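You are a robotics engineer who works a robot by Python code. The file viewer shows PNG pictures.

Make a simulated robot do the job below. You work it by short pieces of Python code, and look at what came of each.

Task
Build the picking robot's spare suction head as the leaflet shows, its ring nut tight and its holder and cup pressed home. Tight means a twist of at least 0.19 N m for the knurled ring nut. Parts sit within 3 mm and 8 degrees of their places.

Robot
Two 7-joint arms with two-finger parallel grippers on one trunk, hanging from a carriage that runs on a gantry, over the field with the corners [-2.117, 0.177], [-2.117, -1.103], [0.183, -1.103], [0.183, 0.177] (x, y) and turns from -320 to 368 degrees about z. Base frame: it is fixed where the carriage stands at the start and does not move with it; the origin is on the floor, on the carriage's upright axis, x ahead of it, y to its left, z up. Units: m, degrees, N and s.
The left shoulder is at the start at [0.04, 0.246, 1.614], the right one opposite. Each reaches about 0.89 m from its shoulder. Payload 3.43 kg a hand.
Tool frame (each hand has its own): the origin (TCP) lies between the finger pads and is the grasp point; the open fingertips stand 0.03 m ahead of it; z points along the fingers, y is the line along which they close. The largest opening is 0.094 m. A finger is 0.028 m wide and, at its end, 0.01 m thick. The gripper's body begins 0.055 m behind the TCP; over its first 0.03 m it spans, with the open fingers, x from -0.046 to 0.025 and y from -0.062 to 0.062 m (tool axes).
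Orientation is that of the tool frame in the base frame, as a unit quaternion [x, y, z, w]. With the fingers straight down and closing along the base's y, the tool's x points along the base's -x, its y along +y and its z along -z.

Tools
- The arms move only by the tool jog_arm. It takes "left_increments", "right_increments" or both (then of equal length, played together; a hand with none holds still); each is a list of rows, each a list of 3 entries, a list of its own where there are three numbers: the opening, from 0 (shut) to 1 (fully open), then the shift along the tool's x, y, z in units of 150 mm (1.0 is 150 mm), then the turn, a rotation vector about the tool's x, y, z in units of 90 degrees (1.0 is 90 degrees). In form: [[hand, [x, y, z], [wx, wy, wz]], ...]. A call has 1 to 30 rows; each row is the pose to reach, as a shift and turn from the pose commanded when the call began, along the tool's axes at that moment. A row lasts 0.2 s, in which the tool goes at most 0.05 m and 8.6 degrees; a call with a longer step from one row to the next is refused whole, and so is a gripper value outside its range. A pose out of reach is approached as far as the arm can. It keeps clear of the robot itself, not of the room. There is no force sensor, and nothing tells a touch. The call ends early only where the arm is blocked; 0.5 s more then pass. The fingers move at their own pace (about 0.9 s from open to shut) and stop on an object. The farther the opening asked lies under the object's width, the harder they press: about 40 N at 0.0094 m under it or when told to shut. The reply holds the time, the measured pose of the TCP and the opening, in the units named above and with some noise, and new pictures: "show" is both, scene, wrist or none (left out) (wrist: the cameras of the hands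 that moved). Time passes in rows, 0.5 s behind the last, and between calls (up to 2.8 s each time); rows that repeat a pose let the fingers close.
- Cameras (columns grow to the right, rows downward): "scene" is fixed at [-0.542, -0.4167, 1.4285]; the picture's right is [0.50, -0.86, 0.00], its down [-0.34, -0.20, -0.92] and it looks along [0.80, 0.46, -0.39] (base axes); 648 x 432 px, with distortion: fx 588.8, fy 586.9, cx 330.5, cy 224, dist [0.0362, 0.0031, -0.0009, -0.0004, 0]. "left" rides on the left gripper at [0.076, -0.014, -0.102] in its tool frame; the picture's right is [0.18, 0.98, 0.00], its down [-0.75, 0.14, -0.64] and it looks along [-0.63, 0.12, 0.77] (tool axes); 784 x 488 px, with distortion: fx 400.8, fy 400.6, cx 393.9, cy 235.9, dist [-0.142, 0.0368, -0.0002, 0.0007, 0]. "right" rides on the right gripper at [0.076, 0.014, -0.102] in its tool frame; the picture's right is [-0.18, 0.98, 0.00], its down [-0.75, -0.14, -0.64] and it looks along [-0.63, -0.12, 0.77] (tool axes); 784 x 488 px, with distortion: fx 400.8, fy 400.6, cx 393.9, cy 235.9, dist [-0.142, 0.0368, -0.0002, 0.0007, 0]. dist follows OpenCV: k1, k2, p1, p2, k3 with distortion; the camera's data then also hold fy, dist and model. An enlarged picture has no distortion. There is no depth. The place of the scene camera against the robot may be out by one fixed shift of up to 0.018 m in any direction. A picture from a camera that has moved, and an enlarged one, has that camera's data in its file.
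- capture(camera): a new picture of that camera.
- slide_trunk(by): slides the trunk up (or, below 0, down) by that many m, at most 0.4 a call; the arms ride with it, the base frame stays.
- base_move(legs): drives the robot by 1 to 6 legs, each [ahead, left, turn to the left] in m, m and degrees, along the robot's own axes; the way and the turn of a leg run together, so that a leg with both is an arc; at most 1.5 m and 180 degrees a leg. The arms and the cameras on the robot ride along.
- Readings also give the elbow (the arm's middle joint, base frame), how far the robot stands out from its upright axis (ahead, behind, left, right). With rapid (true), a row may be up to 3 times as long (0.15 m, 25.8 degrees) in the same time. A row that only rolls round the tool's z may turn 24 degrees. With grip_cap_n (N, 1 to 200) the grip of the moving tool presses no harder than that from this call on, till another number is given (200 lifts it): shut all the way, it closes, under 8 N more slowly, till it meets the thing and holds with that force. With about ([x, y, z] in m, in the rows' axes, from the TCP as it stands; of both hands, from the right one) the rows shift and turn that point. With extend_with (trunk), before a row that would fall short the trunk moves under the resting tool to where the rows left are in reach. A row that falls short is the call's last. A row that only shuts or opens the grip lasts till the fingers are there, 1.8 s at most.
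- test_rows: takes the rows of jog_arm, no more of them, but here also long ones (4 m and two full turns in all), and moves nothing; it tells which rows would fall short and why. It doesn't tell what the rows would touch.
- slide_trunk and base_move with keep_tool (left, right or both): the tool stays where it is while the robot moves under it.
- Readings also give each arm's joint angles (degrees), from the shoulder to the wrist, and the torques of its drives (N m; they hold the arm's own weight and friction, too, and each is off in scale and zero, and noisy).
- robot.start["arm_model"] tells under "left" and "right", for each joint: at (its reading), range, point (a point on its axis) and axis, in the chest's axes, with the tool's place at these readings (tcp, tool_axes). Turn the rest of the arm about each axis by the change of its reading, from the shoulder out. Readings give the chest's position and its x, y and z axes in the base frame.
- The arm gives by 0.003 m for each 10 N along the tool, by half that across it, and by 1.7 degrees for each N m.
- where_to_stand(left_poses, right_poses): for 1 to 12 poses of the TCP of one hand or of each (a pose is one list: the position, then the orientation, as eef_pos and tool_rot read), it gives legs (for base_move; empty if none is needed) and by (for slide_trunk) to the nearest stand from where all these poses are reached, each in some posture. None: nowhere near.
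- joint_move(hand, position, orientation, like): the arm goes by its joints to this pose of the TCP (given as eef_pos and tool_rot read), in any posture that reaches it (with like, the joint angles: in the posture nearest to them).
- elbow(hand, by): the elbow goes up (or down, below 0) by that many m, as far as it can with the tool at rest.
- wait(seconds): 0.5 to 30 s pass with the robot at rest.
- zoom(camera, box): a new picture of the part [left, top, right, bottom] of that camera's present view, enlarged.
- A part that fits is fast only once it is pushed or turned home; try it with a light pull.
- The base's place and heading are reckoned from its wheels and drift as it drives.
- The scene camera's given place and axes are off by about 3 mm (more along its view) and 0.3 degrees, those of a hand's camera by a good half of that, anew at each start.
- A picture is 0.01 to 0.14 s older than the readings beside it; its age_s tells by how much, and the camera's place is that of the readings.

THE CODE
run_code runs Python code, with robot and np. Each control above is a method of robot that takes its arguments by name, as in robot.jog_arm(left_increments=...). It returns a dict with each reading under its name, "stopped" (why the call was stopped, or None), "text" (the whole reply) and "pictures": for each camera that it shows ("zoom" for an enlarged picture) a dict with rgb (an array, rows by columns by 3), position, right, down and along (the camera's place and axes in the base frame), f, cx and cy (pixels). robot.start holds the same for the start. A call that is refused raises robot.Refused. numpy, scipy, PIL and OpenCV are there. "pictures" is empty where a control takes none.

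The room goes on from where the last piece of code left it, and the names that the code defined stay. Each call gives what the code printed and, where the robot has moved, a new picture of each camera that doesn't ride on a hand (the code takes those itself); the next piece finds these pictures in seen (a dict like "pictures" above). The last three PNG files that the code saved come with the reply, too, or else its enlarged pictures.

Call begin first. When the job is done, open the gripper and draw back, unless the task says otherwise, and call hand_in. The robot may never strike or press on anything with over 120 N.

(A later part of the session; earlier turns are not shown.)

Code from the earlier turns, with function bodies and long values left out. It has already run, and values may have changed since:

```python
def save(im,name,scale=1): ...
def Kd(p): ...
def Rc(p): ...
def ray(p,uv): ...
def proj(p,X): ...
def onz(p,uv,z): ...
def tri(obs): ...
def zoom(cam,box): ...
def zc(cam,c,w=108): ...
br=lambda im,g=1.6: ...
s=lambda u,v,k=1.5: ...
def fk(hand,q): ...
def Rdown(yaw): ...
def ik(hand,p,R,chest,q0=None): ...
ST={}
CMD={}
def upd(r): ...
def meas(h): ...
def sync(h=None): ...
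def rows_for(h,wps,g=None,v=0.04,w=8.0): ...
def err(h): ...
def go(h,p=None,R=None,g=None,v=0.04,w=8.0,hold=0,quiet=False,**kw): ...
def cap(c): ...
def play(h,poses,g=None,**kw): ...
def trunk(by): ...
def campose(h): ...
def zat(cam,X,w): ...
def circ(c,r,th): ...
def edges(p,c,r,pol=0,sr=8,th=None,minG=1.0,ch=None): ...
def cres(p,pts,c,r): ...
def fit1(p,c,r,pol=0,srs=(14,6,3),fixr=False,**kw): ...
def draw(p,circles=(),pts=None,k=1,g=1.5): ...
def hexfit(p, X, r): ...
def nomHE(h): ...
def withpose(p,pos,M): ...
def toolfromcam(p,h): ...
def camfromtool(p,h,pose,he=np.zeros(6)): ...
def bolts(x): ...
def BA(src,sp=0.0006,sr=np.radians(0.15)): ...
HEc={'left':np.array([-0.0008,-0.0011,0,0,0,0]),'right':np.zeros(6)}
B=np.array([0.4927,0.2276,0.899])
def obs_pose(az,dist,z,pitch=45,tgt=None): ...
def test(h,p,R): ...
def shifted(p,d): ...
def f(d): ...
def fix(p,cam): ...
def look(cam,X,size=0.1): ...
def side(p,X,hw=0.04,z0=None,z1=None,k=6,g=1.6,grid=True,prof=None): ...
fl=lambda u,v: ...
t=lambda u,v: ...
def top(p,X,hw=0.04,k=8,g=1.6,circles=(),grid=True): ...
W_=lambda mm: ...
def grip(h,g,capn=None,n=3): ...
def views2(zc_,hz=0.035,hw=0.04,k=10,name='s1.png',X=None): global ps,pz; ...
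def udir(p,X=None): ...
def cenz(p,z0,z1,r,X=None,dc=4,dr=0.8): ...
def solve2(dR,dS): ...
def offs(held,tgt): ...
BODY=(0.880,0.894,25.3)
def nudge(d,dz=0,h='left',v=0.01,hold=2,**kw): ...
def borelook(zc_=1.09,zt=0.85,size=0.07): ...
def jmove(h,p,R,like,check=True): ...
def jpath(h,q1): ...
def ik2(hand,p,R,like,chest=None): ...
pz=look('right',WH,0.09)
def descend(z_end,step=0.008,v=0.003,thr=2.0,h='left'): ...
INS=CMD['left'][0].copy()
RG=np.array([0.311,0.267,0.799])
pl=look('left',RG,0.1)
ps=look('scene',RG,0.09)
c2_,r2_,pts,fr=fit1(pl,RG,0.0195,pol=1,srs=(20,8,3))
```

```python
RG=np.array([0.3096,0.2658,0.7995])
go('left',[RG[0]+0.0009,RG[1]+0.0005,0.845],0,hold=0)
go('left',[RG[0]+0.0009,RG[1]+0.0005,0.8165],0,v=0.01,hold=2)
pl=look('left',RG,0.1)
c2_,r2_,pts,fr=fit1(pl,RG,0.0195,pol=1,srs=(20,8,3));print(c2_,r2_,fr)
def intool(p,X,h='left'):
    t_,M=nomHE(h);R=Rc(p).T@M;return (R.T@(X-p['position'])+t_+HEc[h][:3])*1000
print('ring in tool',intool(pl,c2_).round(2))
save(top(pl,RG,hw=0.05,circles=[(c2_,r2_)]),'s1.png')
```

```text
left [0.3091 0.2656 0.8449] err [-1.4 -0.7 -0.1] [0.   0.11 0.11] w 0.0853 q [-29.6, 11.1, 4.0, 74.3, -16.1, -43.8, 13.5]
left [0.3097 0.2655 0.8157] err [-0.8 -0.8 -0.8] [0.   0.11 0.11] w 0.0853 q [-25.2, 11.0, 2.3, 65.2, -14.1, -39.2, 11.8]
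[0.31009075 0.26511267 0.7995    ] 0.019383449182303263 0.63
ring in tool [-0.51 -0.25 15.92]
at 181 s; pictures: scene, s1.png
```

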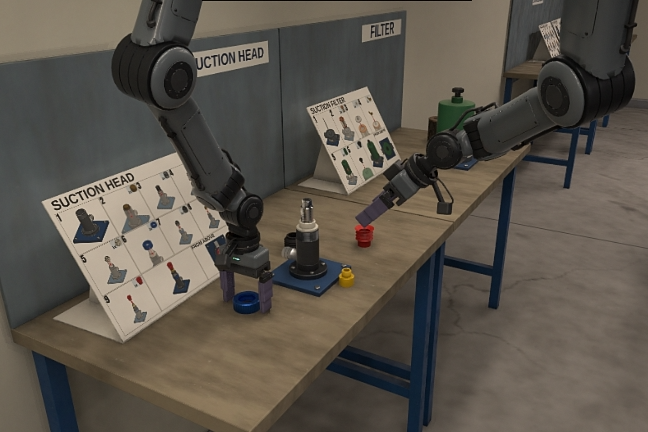

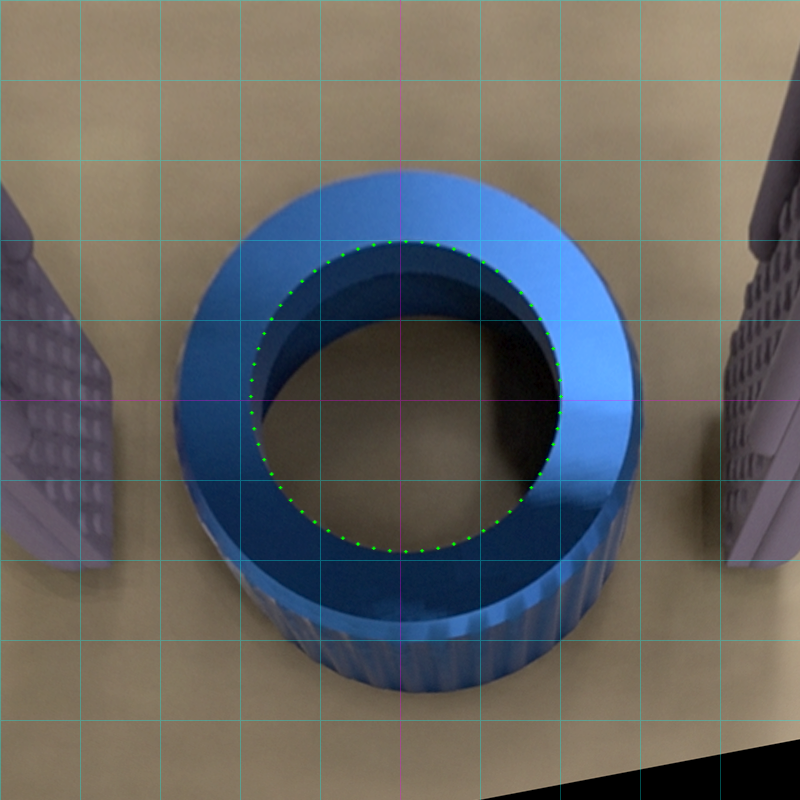

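```python
nudge([0.0004,-0.0002],0,quiet=True)
grip('left',0,20,n=6)
go('left',[RG[0],RG[1],0.90],v=0.025)
go('left',[0.40,0.235,1.03],v=0.03)
go('left',[INS[0],INS[1],1.03],0,v=0.02)
go('left',[INS[0],INS[1],1.015],0,v=0.01,hold=2)
views2(0.97,hz=0.035);
```

```text
width 0.0593 err [-0.6 -1.1 -1.4] [0.11 0.11 0.11]
left [0.3087 0.2651 0.8995] err [-0.9 -0.7 -0.5] [0.   0.11 0.11] w 0.0593 q [-36.5, 10.5, 7.6, 89.2, -21.1, -51.6, 17.0]
left [0.399  0.2354 1.0285] err [-1.   0.4 -1.5] [0.11 0.11 0.11] w 0.0593 q [-30.0, -3.3, 20.2, 111.2, -41.7, -79.3, 22.2]
left [0.4925 0.2282 1.0292] err [-1.6  0.  -0.8] [0.11 0.23 0.11] w 0.0593 q [-15.4, -1.1, 16.8, 100.9, -38.5, -84.7, 22.1]
left [0.4931 0.2297 1.0142] err [-1.   1.5 -0.8] [0.11 0.11 0.11] w 0.0593 q [-15.5, 1.2, 14.4, 98.1, -36.8, -81.8, 23.1]
at 189 s; pictures: scene, s1.png
```

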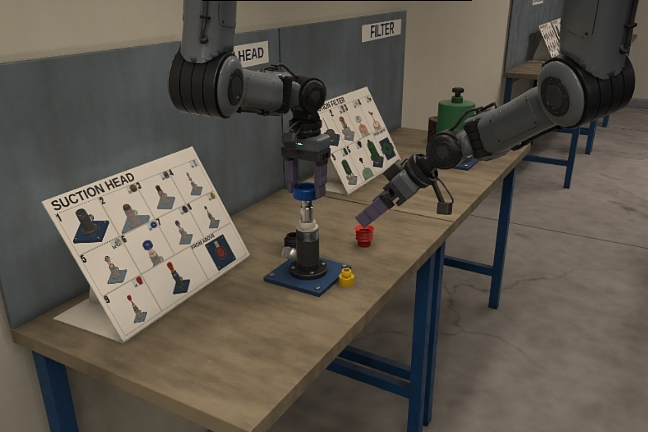

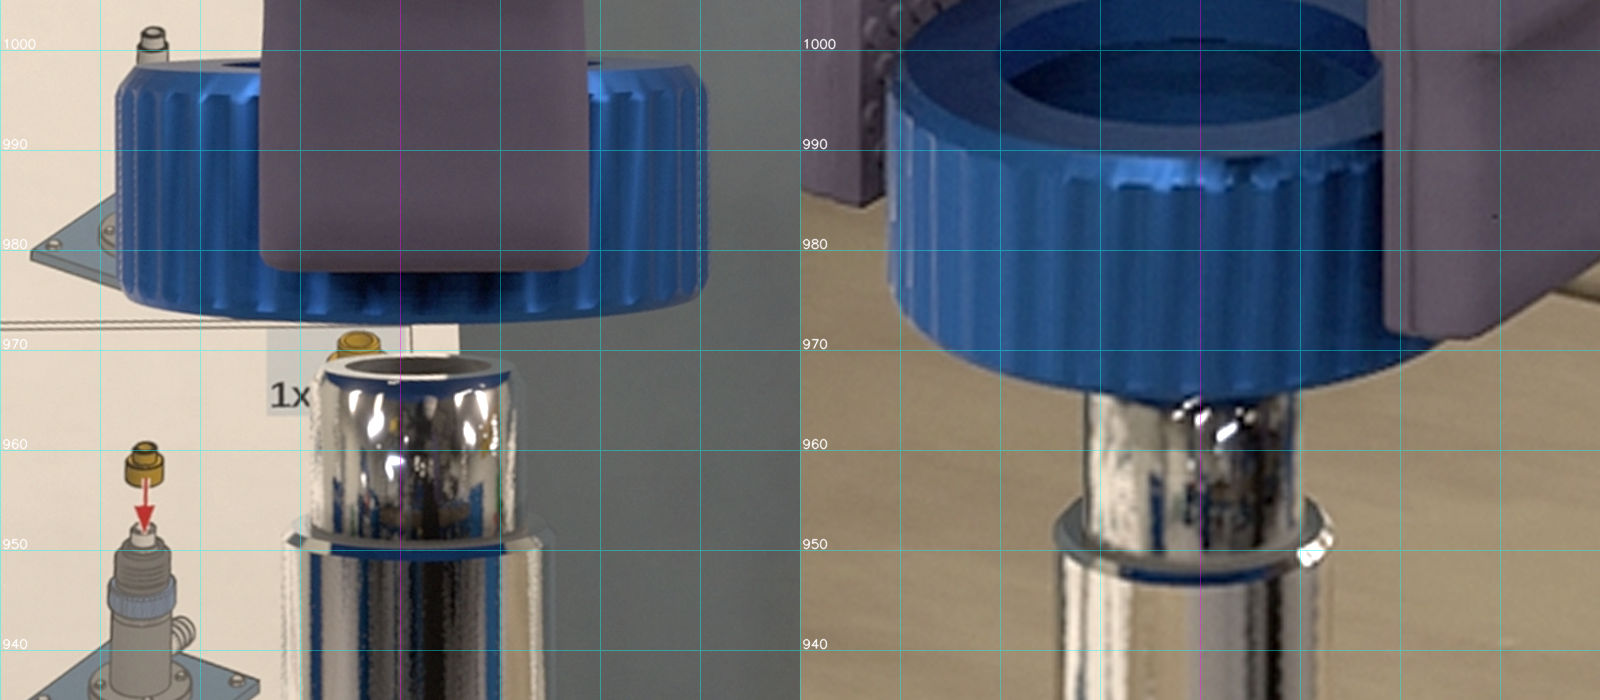

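```python
pO,RO=obs_pose(90,0.33,0.965)
go('right',pO,RO)
nudge([0.0005,0],-0.053,v=0.008)
P0=CMD['left'][0].copy()
def turnto(y0,y1,p0,p1=None,step=20,hold=1,**kw):
    p1=p0 if p1 is None else p1
    n=max(1,int(np.ceil(abs(y1-y0)/step)))
    ps_=[(p0+(p1-p0)*i/n,Rdown(y0+(y1-y0)*i/n)) for i in range(1,n+1)]
    ps_+=[ps_[-1]]*hold
    k=max(1,int(170//(abs(y1-y0)/n+1e-9)))
    for i in range(0,len(ps_),k): r=play('left',ps_[i:i+k],**kw)
    return r
def bluedges(p,z0,z1):
    im=side(p,B,0.04,z0,z1,k=20,g=1.2,grid=False).astype(float)
    m=((im[...,2]-im[...,0])/(im.sum(2)+1)).mean(0);us=np.arange(len(m))/20-40
    i=np.where(m>0.13)[0];return round(us[i[0]],2),round(us[i[-1]],2)
yw=0;ims=[]
for y in (0,-90,-180,90,135):
    turnto(yw,y,P0,hold=3);yw=y
    ims.append(views2(0.92,hz=0.035,k=5,name=None))
    print(y,err('left'),ST['left_joint angles'],ST['left_joint torques'][4:],'R',bluedges(pz,0.924,0.927),cenz(pz,*BODY)[0],'S',bluedges(ps,0.924,0.927),cenz(ps,*BODY)[0])
save(np.vstack([np.hstack(ims[:2]),np.hstack(ims[2:4]),np.hstack([ims[4],ims[4]*0])]),'s1.png')
```

```text
right [0.4913 0.0224 0.9465] err [ 0.  -1.8 -0.1] [ 0.06  0.12 -0.28] w 0.094 q [17.1, 3.9, -52.1, 50.4, -44.4, -11.7, -13.1]
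left [0.4932 0.2273 0.9607] err [-1.4 -0.9 -1.3] [0.11 0.11 0.11] w 0.0593 q [-13.8, 8.2, 6.1, 87.4, -31.5, -71.9, 26.3]
0 (array([-1.2, -0.7, -1.2]), array([0.11, 0.11, 0.11])) [-13.8, 8.2, 6.1, 87.4, -31.5, -71.9, 26.3] [-0.07, -0.06, -0.05] R (np.float64(-26.9), np.float64(31.55)) 1.85 S (np.float64(-29.7), np.float64(18.8)) -0.45
-90 (array([-1.7, -1. , -1.8]), array([ 0.  , -0.16, -0.16])) [-5.1, 30.2, -18.4, 83.9, -53.3, -56.1, -18.6] [0.01, 0.03, -0.01] R (np.float64(-26.4), np.float64(32.0)) 1.85 S (np.float64(-4.75), np.float64(28.4)) -0.45
-180 (array([-1. , -1. , -1.1]), array([0.11, 0.23, 0.23])) [10.5, 43.6, -48.5, 84.2, -52.3, -42.0, -85.5] [0.01, -0.1, -0.01] R (np.float64(-25.05), np.float64(33.4)) 1.85 S (np.float64(-28.55), np.float64(19.0)) -0.45
90 (array([-0.7, -1.2, -0.6]), array([ 0.08,  0.08, -0.08])) [-13.5, -5.8, 11.8, 89.1, 10.5, -74.4, 67.0] [-0.14, 0.09, -0.09] R (np.float64(-25.7), np.float64(32.75)) 1.9 S (np.float64(-4.9), np.float64(29.65)) -0.45
135 (array([-0.1, -1.1, -2.1]), array([ 0.  ,  0.  , -0.18])) [-10.1, -12.1, 15.3, 87.6, 30.3, -72.2, 88.4] [-0.16, -0.04, -0.11] R (np.float64(-24.1), np.float64(33.85)) 1.85 S (np.float64(-27.95), np.float64(31.05)) -0.45
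at 203 s; pictures: scene, s1.png
```

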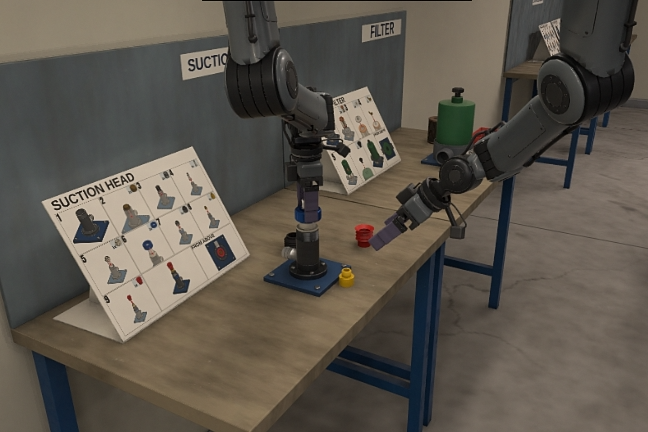

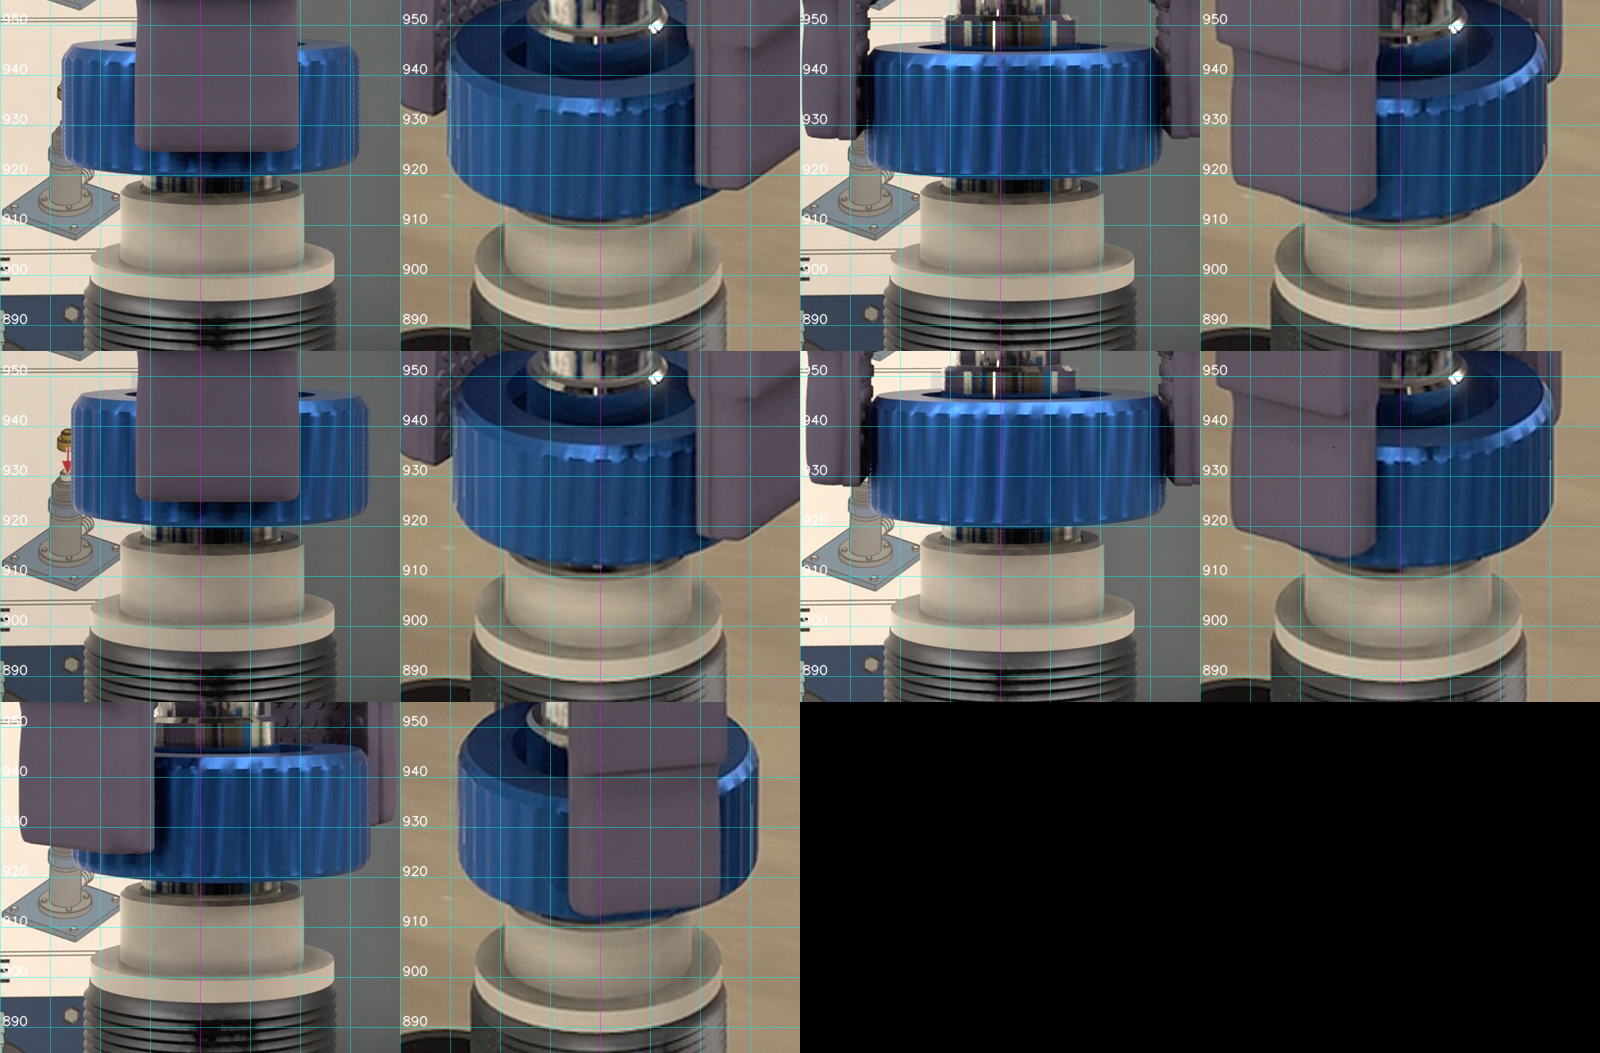

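```python
A=np.array([P0[0]-0.0012,P0[1]-0.00025]);ECC=0.0009
def pA(y,z,e=None):
    e=ECC if e is None else e
    return np.r_[A+e*np.array([np.cos(np.radians(y)),np.sin(np.radians(y))]),z]
go('left',pA(135,0.948)+[-0.0005,0,0],135,v=0.004,hold=2)
views2(0.91,hz=0.03)
print('R',bluedges(pz,0.909,0.912),cenz(pz,*BODY)[0],'S',bluedges(ps,0.909,0.912),cenz(ps,*BODY)[0])
```

```text
left [0.4915 0.2267 0.9466] err [-0.8 -1.9 -1.4] [ 0.    0.   -0.28] w 0.0593 q [-10.3, -11.6, 16.2, 85.2, 24.7, -70.3, 93.1]
R (np.float64(-26.85), np.float64(30.45)) 1.8 S (np.float64(-29.75), np.float64(29.15)) -0.45
at 205 s; pictures: scene, s1.png
```

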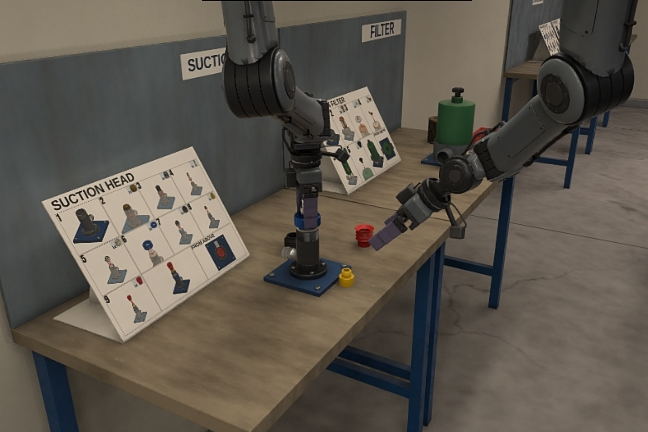

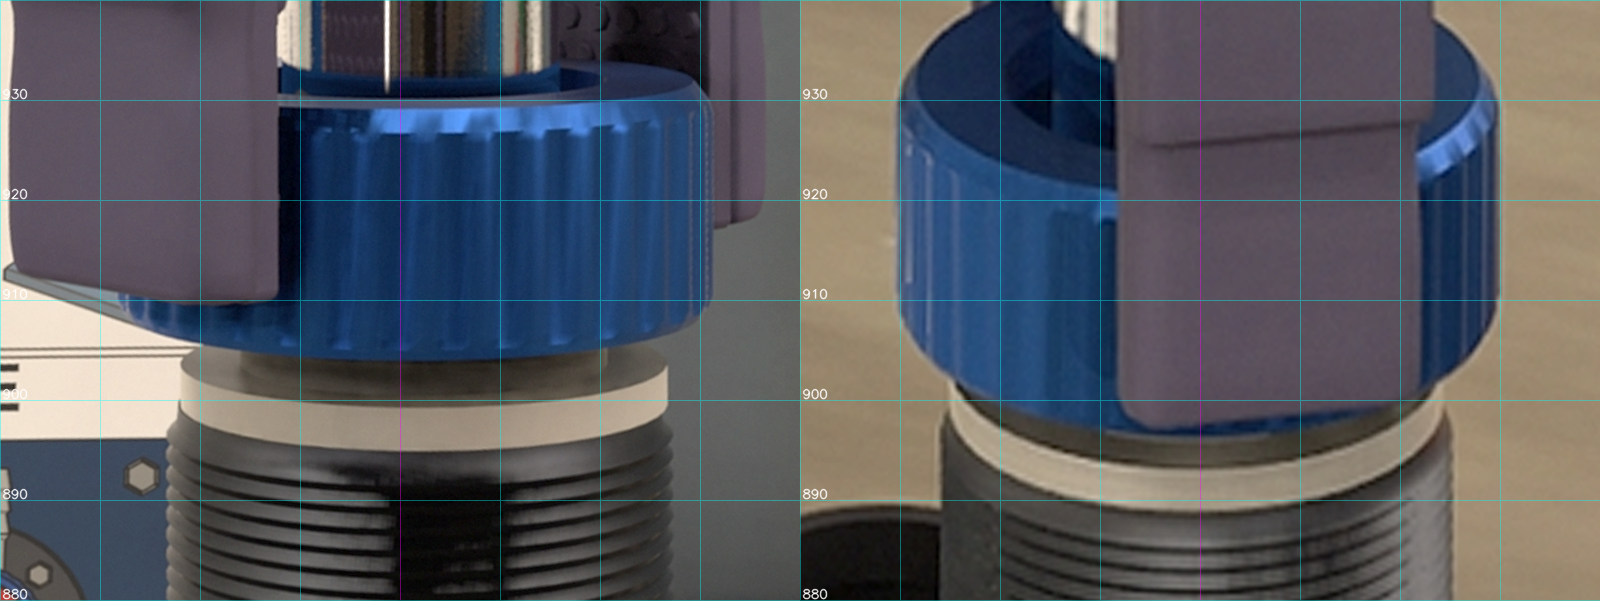

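```python
nudge([0.00035,0.0005],-0.003,v=0.003,hold=0)
descend(0.925,step=0.0025,v=0.0025,thr=0.7)
views2(0.90,hz=0.03);print(CMD['left'][0])
```

```text
left [0.4927 0.2271 0.9446] err [ 0.1 -2.  -0.4] [ 0.    0.   -0.28] w 0.0593 q [-10.0, -11.6, 16.5, 84.6, 24.5, -70.0, 93.1]
left [0.4931 0.228  0.9417] err [ 0.5 -1.1 -0.8] [ 0.15  0.06 -0.28] w 0.0593 q [-9.7, -11.7, 16.9, 83.9, 24.2, -69.4, 93.2]
left [0.491  0.2287 0.9398] err [-1.6 -0.4 -0.2] [ 0.19  0.17 -0.28] w 0.0593 q [-9.5, -11.8, 17.3, 83.4, 23.8, -69.1, 93.1]
left [0.4915 0.2285 0.9372] err [-1.1 -0.6 -0.3] [ 0.19  0.17 -0.28] w 0.0593 q [-9.4, -11.9, 17.6, 82.9, 23.6, -68.7, 93.1]
left [0.4922 0.2285 0.9347] err [-0.4 -0.6 -0.3] [ 0.04  0.11 -0.28] w 0.0593 q [-9.1, -12.0, 18.0, 82.2, 23.3, -68.1, 93.1]
left [0.4932 0.2275 0.9326] err [ 0.6 -1.6  0.1] [ 0.19  0.17 -0.28] w 0.0593 q [-8.9, -12.0, 18.1, 81.7, 23.2, -67.7, 93.2]
left [0.4913 0.2278 0.9304] err [-1.3 -1.3  0.4] [ 0.19  0.17 -0.28] w 0.0593 q [-8.7, -12.1, 18.4, 81.2, 23.0, -67.4, 93.2]
left [0.4913 0.2278 0.9304] err [-1.3 -1.3  2.9] [ 0.19  0.17 -0.28] w 0.0593 q [-8.6, -12.1, 18.4, 81.1, 23.0, -67.4, 93.2]
contact
[0.4926136 0.2290564 0.9275   ]
at 209 s; pictures: scene, s1.png
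```

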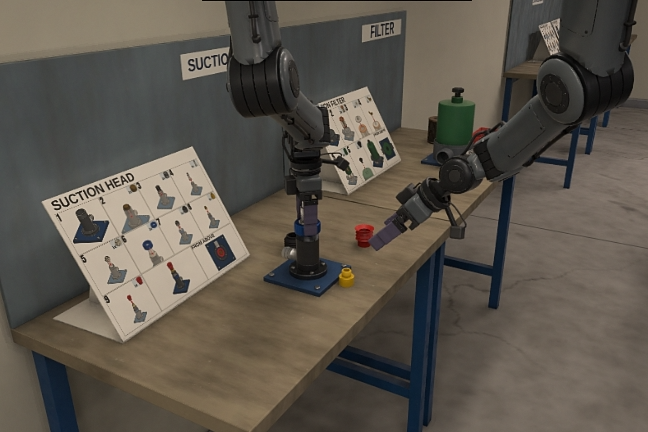

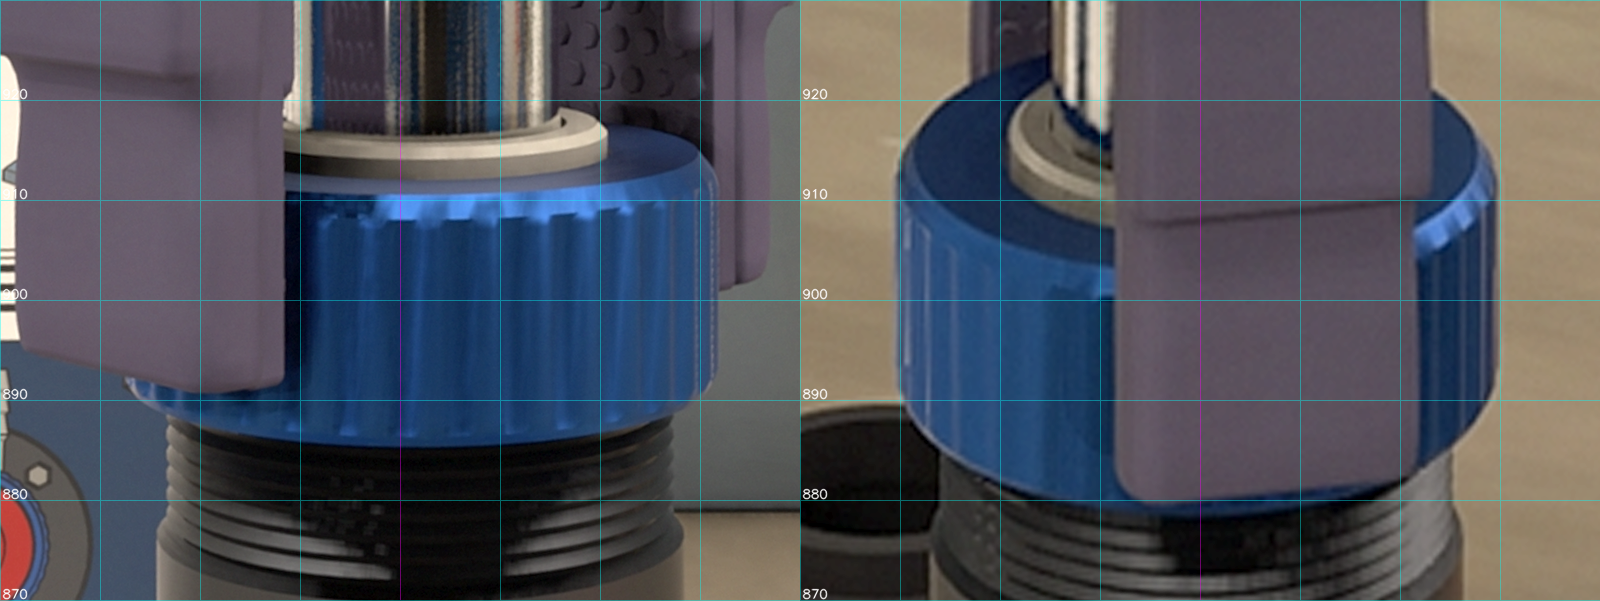

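```python
A=np.array([0.4933,0.2283])
def tq(n=3):
    T=[ST['left_joint torques']]
    for i in range(n-1): T.append(upd(robot.wait(seconds=0.5))['left_joint torques'])
    return np.mean(T,0)
def ringz():
    p=look('right',[B[0],B[1],0.90],0.07)
    im=side(p,B,0.04,0.87,0.93,k=20,g=1.2,grid=False).astype(float)
    m=((im[...,2]-im[...,0])/(im.sum(2)+1))[:,740:940].mean(1);zs_=930-np.arange(len(m))/20
    i=np.where(m>0.15)[0]
    return (round(zs_[i[0]],2),round(zs_[i[-1]],2)) if len(i) else None
yw=135;zc0=0.9287
LOG=[]
def screw(y1,dzper=0.002/360,step=30,tlim=0.3,e=None):
    global yw,zc0
    while yw>y1+1e-6:
        y=max(y1,yw-step);zn=zc0-(yw-y)*dzper
        turnto(yw,y,CMD['left'][0],pA(y,zn,e),step=10,hold=1);yw=y;zc0=zn
        T=tq(2);e_=err('left')
        print(y,'z',round(zn,4),meas('left')[0][2],'err',*e_,'t567',T[4:].round(3),'j7',ST['left_joint angles'][6],'w',ST['left_grip_width'],'ring',ringz())
        if abs(T[6]+0.05)>tlim: print('torque');return False
    return True
print(tq(),ringz())
screw(-105)
views2(0.90,hz=0.03);
```

```text
[ 4.91333333 -0.10666667 -1.91333333  5.38       -0.24        0.65333333 -0.03666667] (np.float64(910.75), np.float64(885.05))
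105 z 0.9285 0.9303 err [-1.4 -1.2  1.8] [ 0.    0.   -0.05] t567 [-0.165  0.3   -0.11 ] j7 79.3 w 0.0597 ring (np.float64(910.55), np.float64(884.9))
75 z 0.9284 0.9293 err [-0.7  0.5  0.9] [-0.23  0.11  0.3 ] t567 [-0.085  0.405 -0.115] j7 67.6 w 0.0595 ring (np.float64(910.45), np.float64(884.75))
45 z 0.9282 0.9291 err [-0.7  0.6  0.9] [-0.15  0.06  0.03] t567 [ 0.01   0.265 -0.08 ] j7 53.9 w 0.0593 ring (np.float64(910.15), np.float64(884.55))
15 z 0.928 0.9299 err [-0.9 -1.6  1.9] [0.1  0.13 0.06] t567 [ 0.175  0.42  -0.115] j7 42.4 w 0.0595 ring (np.float64(888.75), np.float64(884.25))
-15 z 0.9279 0.9298 err [-0.9 -1.6  1.9] [-0.01 -0.11  0.18] t567 [ 0.08   0.195 -0.105] j7 29.0 w 0.0595 ring (np.float64(888.45), np.float64(884.1))
-45 z 0.9277 0.9287 err [-1.2 -1.   1. ] [-0.11  0.04  0.23] t567 [ 0.16   0.12  -0.095] j7 13.6 w 0.0595 ring (np.float64(909.6), np.float64(883.9))
-75 z 0.9275 0.9286 err [-1.2 -0.9  1.1] [ 0.02 -0.16  0.21] t567 [ 0.295  0.18  -0.09 ] j7 -4.3 w 0.0595 ring (np.float64(909.4), np.float64(883.75))
-105 z 0.9274 0.9292 err [-0.5 -0.5  1.8] [-0.09 -0.07  0.05] t567 [ 0.3    0.095 -0.115] j7 -24.9 w 0.0595 ring (np.float64(909.2), np.float64(883.5))
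at 221 s; pictures: scene, s1.png
```

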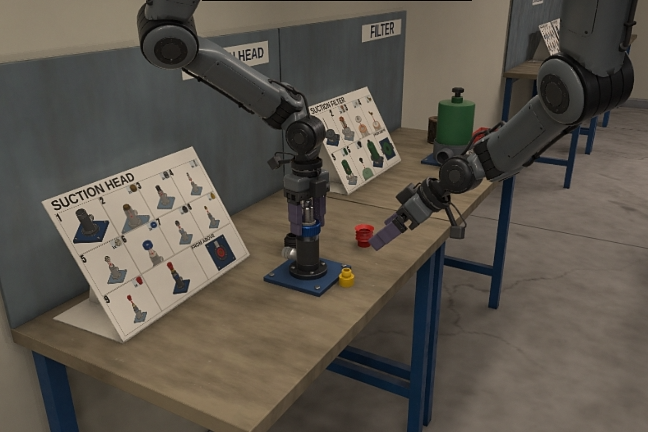

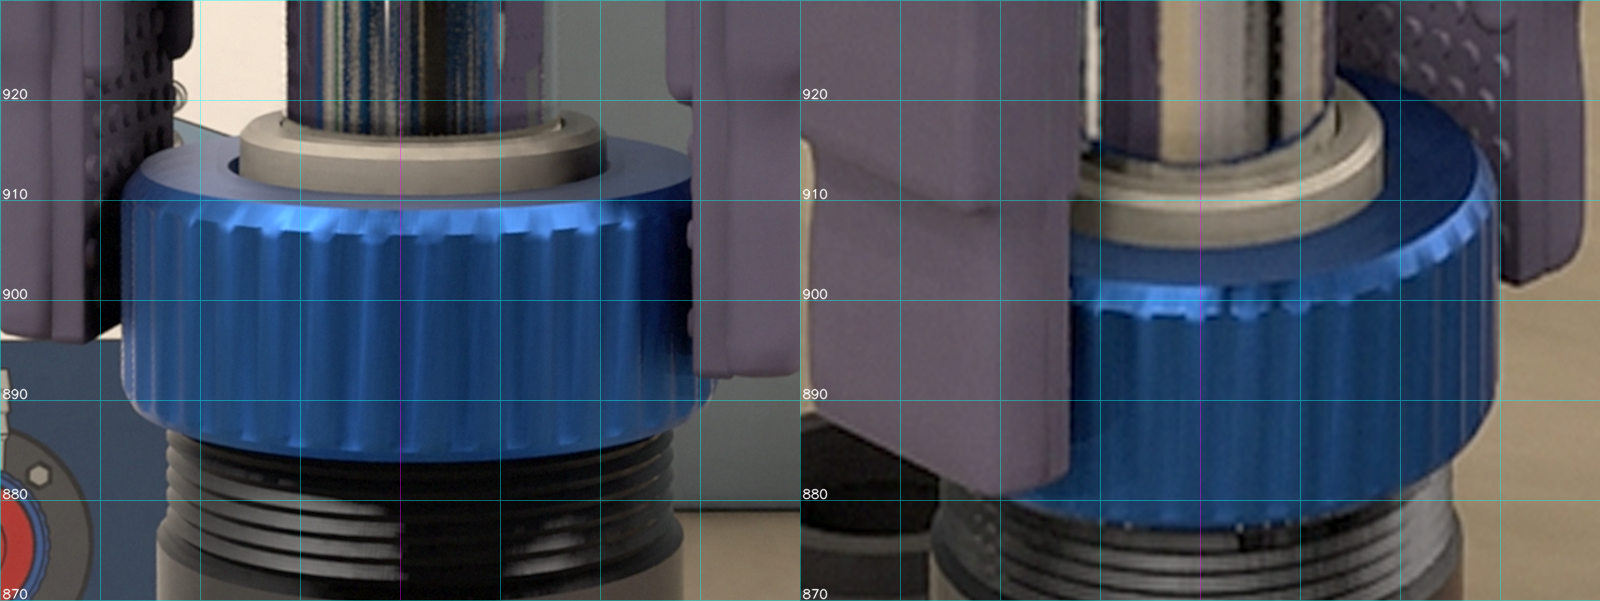

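```python
def regrip(y0=150,z=0.927,capn=8):
    global yw,zc0
    grip('left',W_(78),n=4)
    turnto(yw,y0,CMD['left'][0],pA(y0,z,0),step=20,hold=2);yw=y0;zc0=z
    print('idle',tq()[4:].round(3))
    grip('left',0,capn,n=8)
regrip()
screw(-120,dzper=0.0021/360,e=0,tlim=0.2)
```

```text
width 0.0781 err [-0.3 -0.3 -0.3] [-0.09 -0.07  0.05]
idle [-0.05  -0.05  -0.077]
width 0.0589 err [-1.1 -0.7 -2. ] [-0.08  0.14 -0.13]
120 z 0.9268 0.9248 err [-1.  -0.7 -2. ] [-0.1   0.06 -0.1 ] t567 [-0.095 -0.065 -0.05 ] j7 96.5 w 0.0589 ring (np.float64(909.1), np.float64(883.4))
90 z 0.9266 0.9246 err [-1.  -0.7 -2. ] [-0.32  0.16 -0.16] t567 [-0.1    0.    -0.055] j7 82.4 w 0.0589 ring (np.float64(909.0), np.float64(883.2))
60 z 0.9265 0.9257 err [ 0.  -0.5 -0.8] [-0.27  0.24  0.  ] t567 [-0.125 -0.015 -0.05 ] j7 71.2 w 0.0589 ring (np.float64(908.8), np.float64(883.05))
30 z 0.9263 0.9255 err [-0.1 -0.6 -0.8] [-0.22 -0.06 -0.09] t567 [-0.155 -0.035 -0.045] j7 57.7 w 0.0589 ring (np.float64(908.5), np.float64(882.9))
0 z 0.9261 0.9254 err [-0.1 -0.5 -0.7] [-0.11  0.   -0.11] t567 [-0.085 -0.045 -0.045] j7 43.8 w 0.0589 ring (np.float64(884.1), np.float64(879.65))
-30 z 0.9259 0.9252 err [-0.1 -0.5 -0.7] [-0.11  0.03 -0.27] t567 [-0.145  0.025 -0.05 ] j7 28.0 w 0.0589 ring (np.float64(908.15), np.float64(882.55))
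-60 z 0.9258 0.9246 err [ 0.2 -1.1 -1.2] [-0.16 -0.04 -0.16] t567 [-0.135  0.025 -0.08 ] j7 9.8 w 0.0589 ring (np.float64(908.0), np.float64(882.35))
-90 z 0.9256 0.9244 err [ 0.3 -1.1 -1.2] [-0.08  0.08 -0.16] t567 [-0.045 -0.08  -0.045] j7 -10.9 w 0.0589 ring (np.float64(907.8), np.float64(882.1))
-120 z 0.9254 0.9242 err [ 0.3 -1.1 -1.2] [-0.11  0.2   0.26] t567 [-0.105 -0.045 -0.055] j7 -33.1 w 0.0589 ring (np.float64(907.65), np.float64(881.95))
at 244 s; pictures: scene, 443_zoom.png, 447_zoom.png, 451_zoom.png
```

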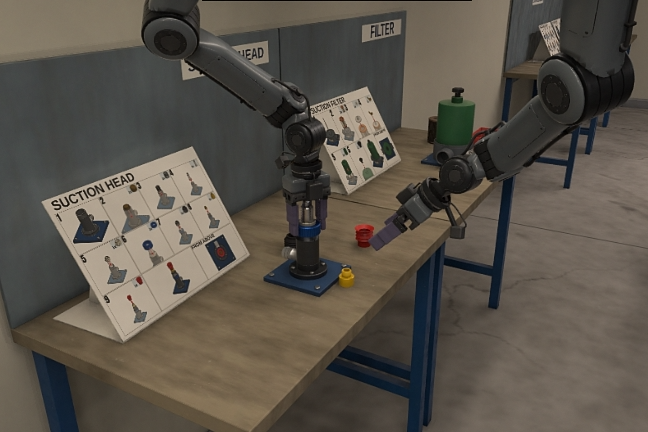

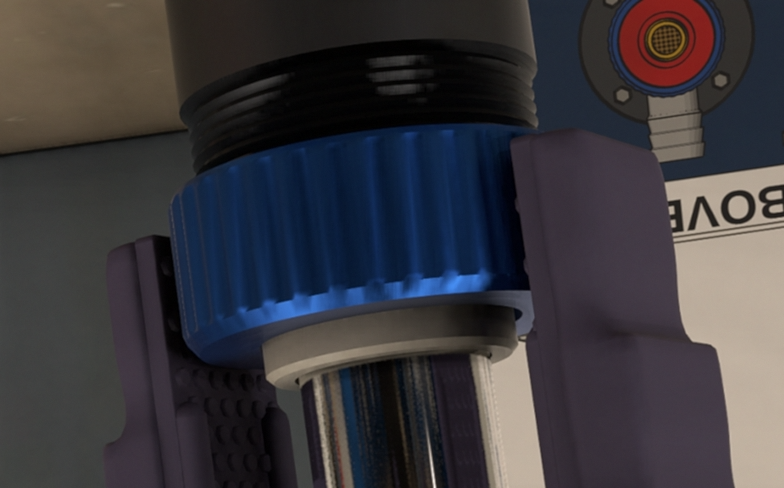

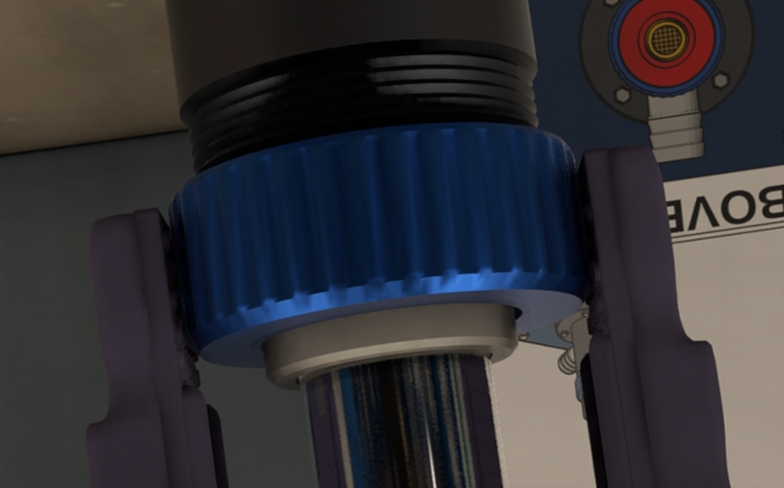

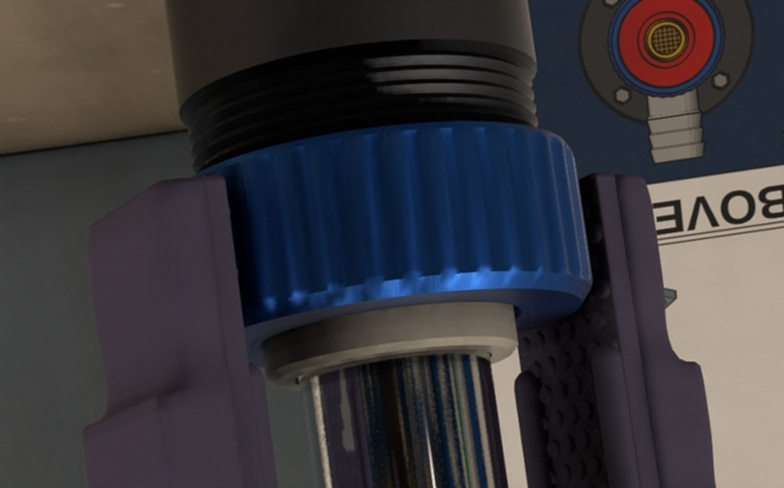

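```python
regrip(z=0.9265)
ok=screw(-120,dzper=0.0021/360,e=0,tlim=0.15,step=22.5)
views2(0.90,hz=0.03);
```

```text
width 0.0778 err [ 0.3 -1.1 -1.2] [-0.11  0.2   0.26]
idle [-0.053 -0.013 -0.077]
width 0.0589 err [ 0.5 -1.2 -1.6] [ 0.06  0.22 -0.02]
127.5 z 0.9264 0.9248 err [ 0.4 -1.3 -1.6] [-0.    0.26  0.04] t567 [-0.14  0.05 -0.09] j7 99.0 w 0.0589 ring (np.float64(907.6), np.float64(881.8))
105.0 z 0.9262 0.9247 err [ 0.4 -1.3 -1.5] [0.16 0.02 0.27] t567 [-0.11  -0.055 -0.045] j7 90.1 w 0.0589 ring (np.float64(907.45), np.float64(881.65))
82.5 z 0.9261 0.9245 err [ 0.3 -1.3 -1.6] [0.17 0.15 0.12] t567 [ 0.065  0.26  -0.055] j7 79.7 w 0.0589 ring (np.float64(907.35), np.float64(881.6))
60.0 z 0.926 0.9244 err [ 0.2 -1.3 -1.6] [0.04 0.16 0.26] t567 [-0.07   0.105 -0.08 ] j7 71.2 w 0.0589 ring (np.float64(907.15), np.float64(881.4))
37.5 z 0.9258 0.9243 err [ 0.2 -1.3 -1.5] [0.07 0.15 0.06] t567 [-0.14  0.02 -0.06] j7 60.9 w 0.0589 ring (np.float64(906.95), np.float64(881.3))
15.0 z 0.9257 0.9242 err [ 0.1 -1.3 -1.5] [0.23 0.03 0.06] t567 [-0.1    0.025 -0.03 ] j7 52.2 w 0.0589 ring (np.float64(882.85), np.float64(881.15))
-7.5 z 0.9256 0.924 err [-0.5  0.  -1.6] [ 0.23 -0.01 -0.07] t567 [-0.16  0.   -0.09] j7 41.2 w 0.0589 ring (np.float64(882.8), np.float64(877.35))
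-30.0 z 0.9254 0.9239 err [-0.5  0.1 -1.5] [ 0.11 -0.03  0.2 ] t567 [-0.45 -0.07 -0.02] j7 29.2 w 0.0589 ring (np.float64(906.55), np.float64(880.85))
-52.5 z 0.9253 0.9238 err [-0.5  0.1 -1.5] [-0.05 -0.1   0.04] t567 [-0.465 -0.075 -0.05 ] j7 15.5 w 0.0589 ring (np.float64(906.45), np.float64(880.8))
-75.0 z 0.9252 0.9237 err [-0.4  0.2 -1.5] [ 0.    0.   -0.05] t567 [-0.175  0.01  -0.065] j7 0.3 w 0.0589 ring (np.float64(906.25), np.float64(879.2))
-97.5 z 0.9251 0.9236 err [-0.3  0.2 -1.5] [ 0.08 -0.09  0.12] t567 [ 0.145 -0.01  -0.09 ] j7 -15.7 w 0.0589 ring (np.float64(906.15), np.float64(880.55))
-120 z 0.9249 0.9236 err [-0.3  0.2 -1.3] [-0.04 -0.16  0.  ] t567 [-0.16  -0.045 -0.045] j7 -32.8 w 0.0589 ring (np.float64(906.0), np.float64(880.4))
at 271 s; pictures: scene, s1.png
```

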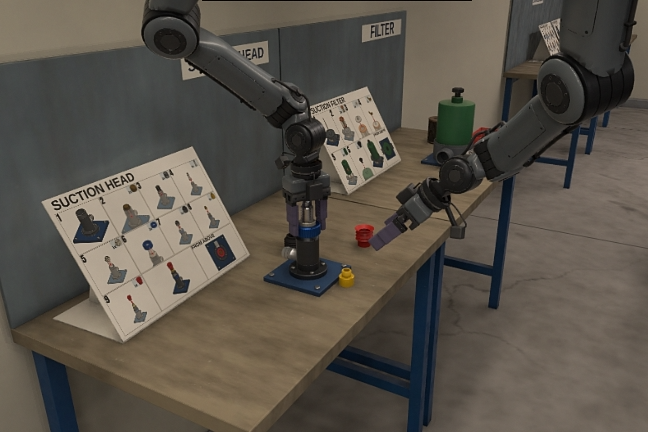

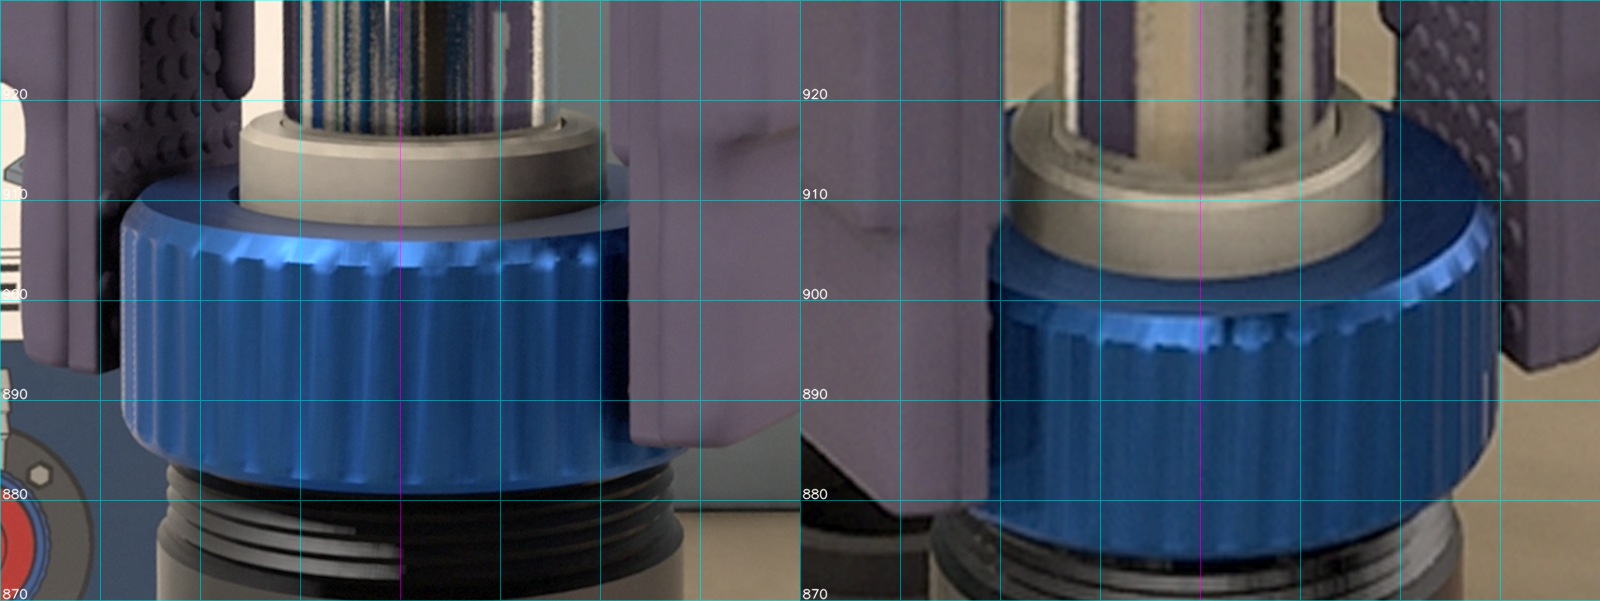

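```python
regrip(z=0.9255)
ok=screw(-120,dzper=0.0021/360,e=0,tlim=0.12,step=15)
views2(0.90,hz=0.03);
```

```text
width 0.0779 err [-0.3  0.2 -0.4] [-0.04 -0.16  0.  ]
idle [-0.067 -0.003 -0.077]
width 0.0586 err [-0.4  0.  -1.2] [-0.06 -0.22 -0.13]
135 z 0.9254 0.9242 err [-0.4  0.  -1.2] [-0.13 -0.32  0.33] t567 [-0.125  0.04  -0.085] j7 103.0 w 0.0586 ring (np.float64(906.0), np.float64(880.3))
120 z 0.9253 0.9241 err [-0.3 -0.1 -1.2] [ 0.26 -0.02 -0.  ] t567 [-0.065 -0.005 -0.065] j7 98.3 w 0.0586 ring (np.float64(905.9), np.float64(880.15))
105 z 0.9252 0.9241 err [-0.3 -0.1 -1.1] [ 0.18 -0.14  0.11] t567 [-0.19  -0.135 -0.07 ] j7 91.3 w 0.0586 ring (np.float64(905.8), np.float64(880.1))
90 z 0.9251 0.924 err [-0.4 -0.1 -1.1] [ 0.24 -0.08  0.  ] t567 [-0.065  0.05  -0.035] j7 84.2 w 0.0586 ring (np.float64(905.75), np.float64(879.95))
75 z 0.9251 0.9239 err [-0.4  0.  -1.2] [ 0.07 -0.09  0.14] t567 [-0.085  0.07  -0.085] j7 77.4 w 0.0586 ring (np.float64(905.7), np.float64(879.85))
60 z 0.925 0.9238 err [-0.4  0.  -1.2] [ 0.02 -0.26  0.26] t567 [ 0.01  -0.125 -0.04 ] j7 72.4 w 0.0586 ring (np.float64(905.55), np.float64(879.8))
45 z 0.9249 0.9237 err [-0.4  0.  -1.2] [-0.11 -0.04  0.03] t567 [-0.265  0.07  -0.08 ] j7 65.5 w 0.0586 ring (np.float64(905.4), np.float64(879.7))
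30 z 0.9248 0.9237 err [-0.4  0.  -1.1] [-0.16 -0.28  0.13] t567 [-0.045 -0.035 -0.045] j7 58.7 w 0.0586 ring (np.float64(905.25), np.float64(879.6))
15 z 0.9247 0.9236 err [-0.4  0.  -1.1] [ 0.03 -0.23 -0.07] t567 [-0.215  0.035 -0.065] j7 51.7 w 0.0586 ring (np.float64(882.4), np.float64(879.55))
0 z 0.9246 0.9235 err [-0.4  0.  -1.1] [ 0.   -0.11  0.23] t567 [-0.05  -0.025 -0.075] j7 44.7 w 0.0586 ring (np.float64(882.35), np.float64(879.4))
-15 z 0.9245 0.9245 err [-1.8 -1.4 -0. ] [-0.14 -0.21  0.18] t567 [-0.32  -0.025 -0.065] j7 37.0 w 0.0586 ring (np.float64(882.15), np.float64(877.1))
-30 z 0.9244 0.9244 err [-1.8 -1.4 -0. ] [-0.14 -0.08  0.09] t567 [-0.09   0.025 -0.075] j7 28.8 w 0.0586 ring (np.float64(904.9), np.float64(879.25))
-45 z 0.9244 0.9243 err [-1.8 -1.4 -0.1] [-0.19 -0.17  0.08] t567 [-0.22  -0.025 -0.06 ] j7 19.9 w 0.0586 ring (np.float64(904.85), np.float64(879.15))
-60 z 0.9243 0.9242 err [-1.8 -1.4 -0.1] [-0.06 -0.1  -0.16] t567 [-0.085 -0.06  -0.04 ] j7 10.2 w 0.0586 ring (np.float64(904.75), np.float64(879.0))
-75 z 0.9242 0.9241 err [-1.8 -1.4 -0.1] [-0.23 -0.11  0.11] t567 [-0.14  -0.095 -0.045] j7 0.2 w 0.0586 ring (np.float64(904.65), np.float64(878.95))
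-90 z 0.9241 0.924 err [-1.7 -1.4 -0.1] [-0.24  0.08 -0.08] t567 [-0.31  -0.11  -0.025] j7 -10.6 w 0.0586 ring (np.float64(904.55), np.float64(878.85))
-105 z 0.924 0.9234 err [ 1.8 -0.6 -0.6] [-0.16  0.02  0.14] t567 [-0.08 -0.04 -0.03] j7 -21.5 w 0.0586 ring (np.float64(904.5), np.float64(878.8))
-120 z 0.9239 0.9233 err [ 1.8 -0.6 -0.6] [-0.21  0.14  0.  ] t567 [-0.445 -0.31   0.015] j7 -33.0 w 0.0586 ring (np.float64(904.4), np.float64(878.7))
at 303 s; pictures: scene, s1.png
```

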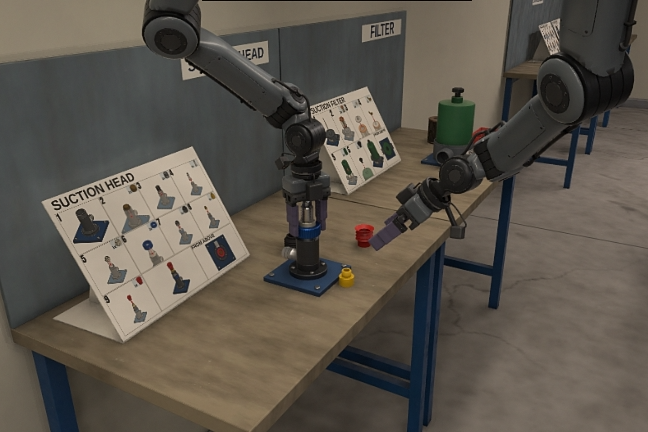

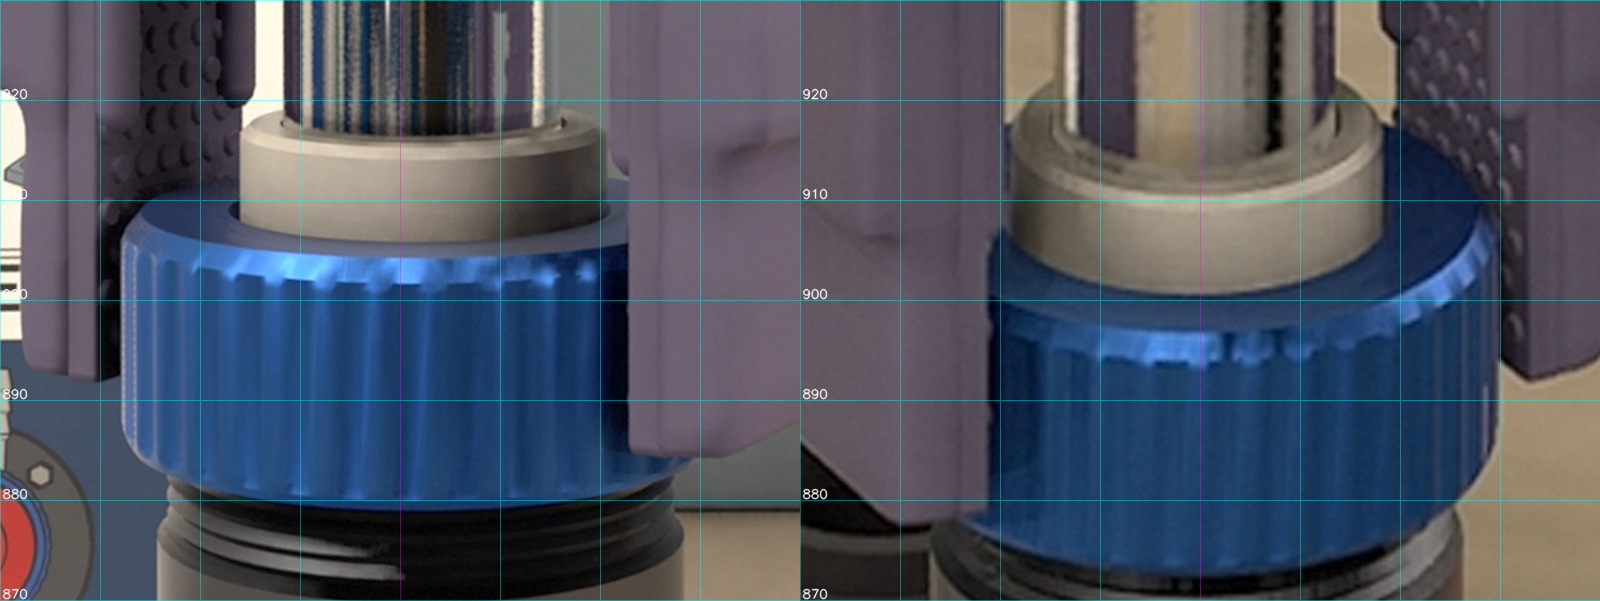

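```python
regrip(y0=120,z=0.9245)
ok=screw(-60,dzper=0.0021/360,e=0,tlim=0.15,step=10)
views2(0.90,hz=0.03);
```

```text
width 0.0776 err [ 1.8 -0.6 -0.6] [-0.21  0.14  0.  ]
idle [-0.103 -0.037 -0.067]
width 0.0599 err [ 1.6 -0.3 -0.7] [-0.21 -0.14 -0.  ]
110 z 0.9244 0.9237 err [ 1.6 -0.3 -0.7] [-0.16 -0.03  0.11] t567 [-0.415  0.005 -0.07 ] j7 93.3 w 0.0599 ring (np.float64(904.35), np.float64(878.65))
100 z 0.9244 0.9237 err [ 1.7 -0.3 -0.7] [-0.09  0.07 -0.1 ] t567 [-0.24  -0.115 -0.1  ] j7 88.6 w 0.0599 ring (np.float64(904.35), np.float64(878.6))
90 z 0.9243 0.9236 err [ 1.8 -0.3 -0.7] [-0.08 -0.08  0.  ] t567 [-0.105 -0.095 -0.055] j7 86.4 w 0.0599 ring (np.float64(904.35), np.float64(878.6))
80 z 0.9243 0.9235 err [ 1.9 -0.3 -0.8] [0.09 0.07 0.18] t567 [-0.39  0.   -0.06] j7 81.8 w 0.0599 ring (np.float64(904.25), np.float64(878.5))
70 z 0.9242 0.9235 err [ 1.9 -0.4 -0.7] [ 0.03  0.16 -0.2 ] t567 [-0.24   0.065 -0.095] j7 77.1 w 0.0599 ring (np.float64(904.2), np.float64(878.45))
60 z 0.9241 0.9234 err [ 2.  -0.4 -0.7] [ 0.16 -0.04 -0.1 ] t567 [-0.055 -0.02  -0.07 ] j7 72.6 w 0.0599 ring (np.float64(904.1), np.float64(878.4))
50 z 0.9241 0.9234 err [ 2.  -0.4 -0.7] [0.06 0.15 0.05] t567 [-0.14 -0.14 -0.06] j7 68.1 w 0.0599 ring (np.float64(904.05), np.float64(878.35))
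40 z 0.924 0.9234 err [ 2.  -0.5 -0.6] [0.   0.   0.35] t567 [-0.275  0.04  -0.25 ] j7 63.7 w 0.0599 ring (np.float64(904.0), np.float64(878.3))
torque
at 321 s; pictures: scene, s1.png
```

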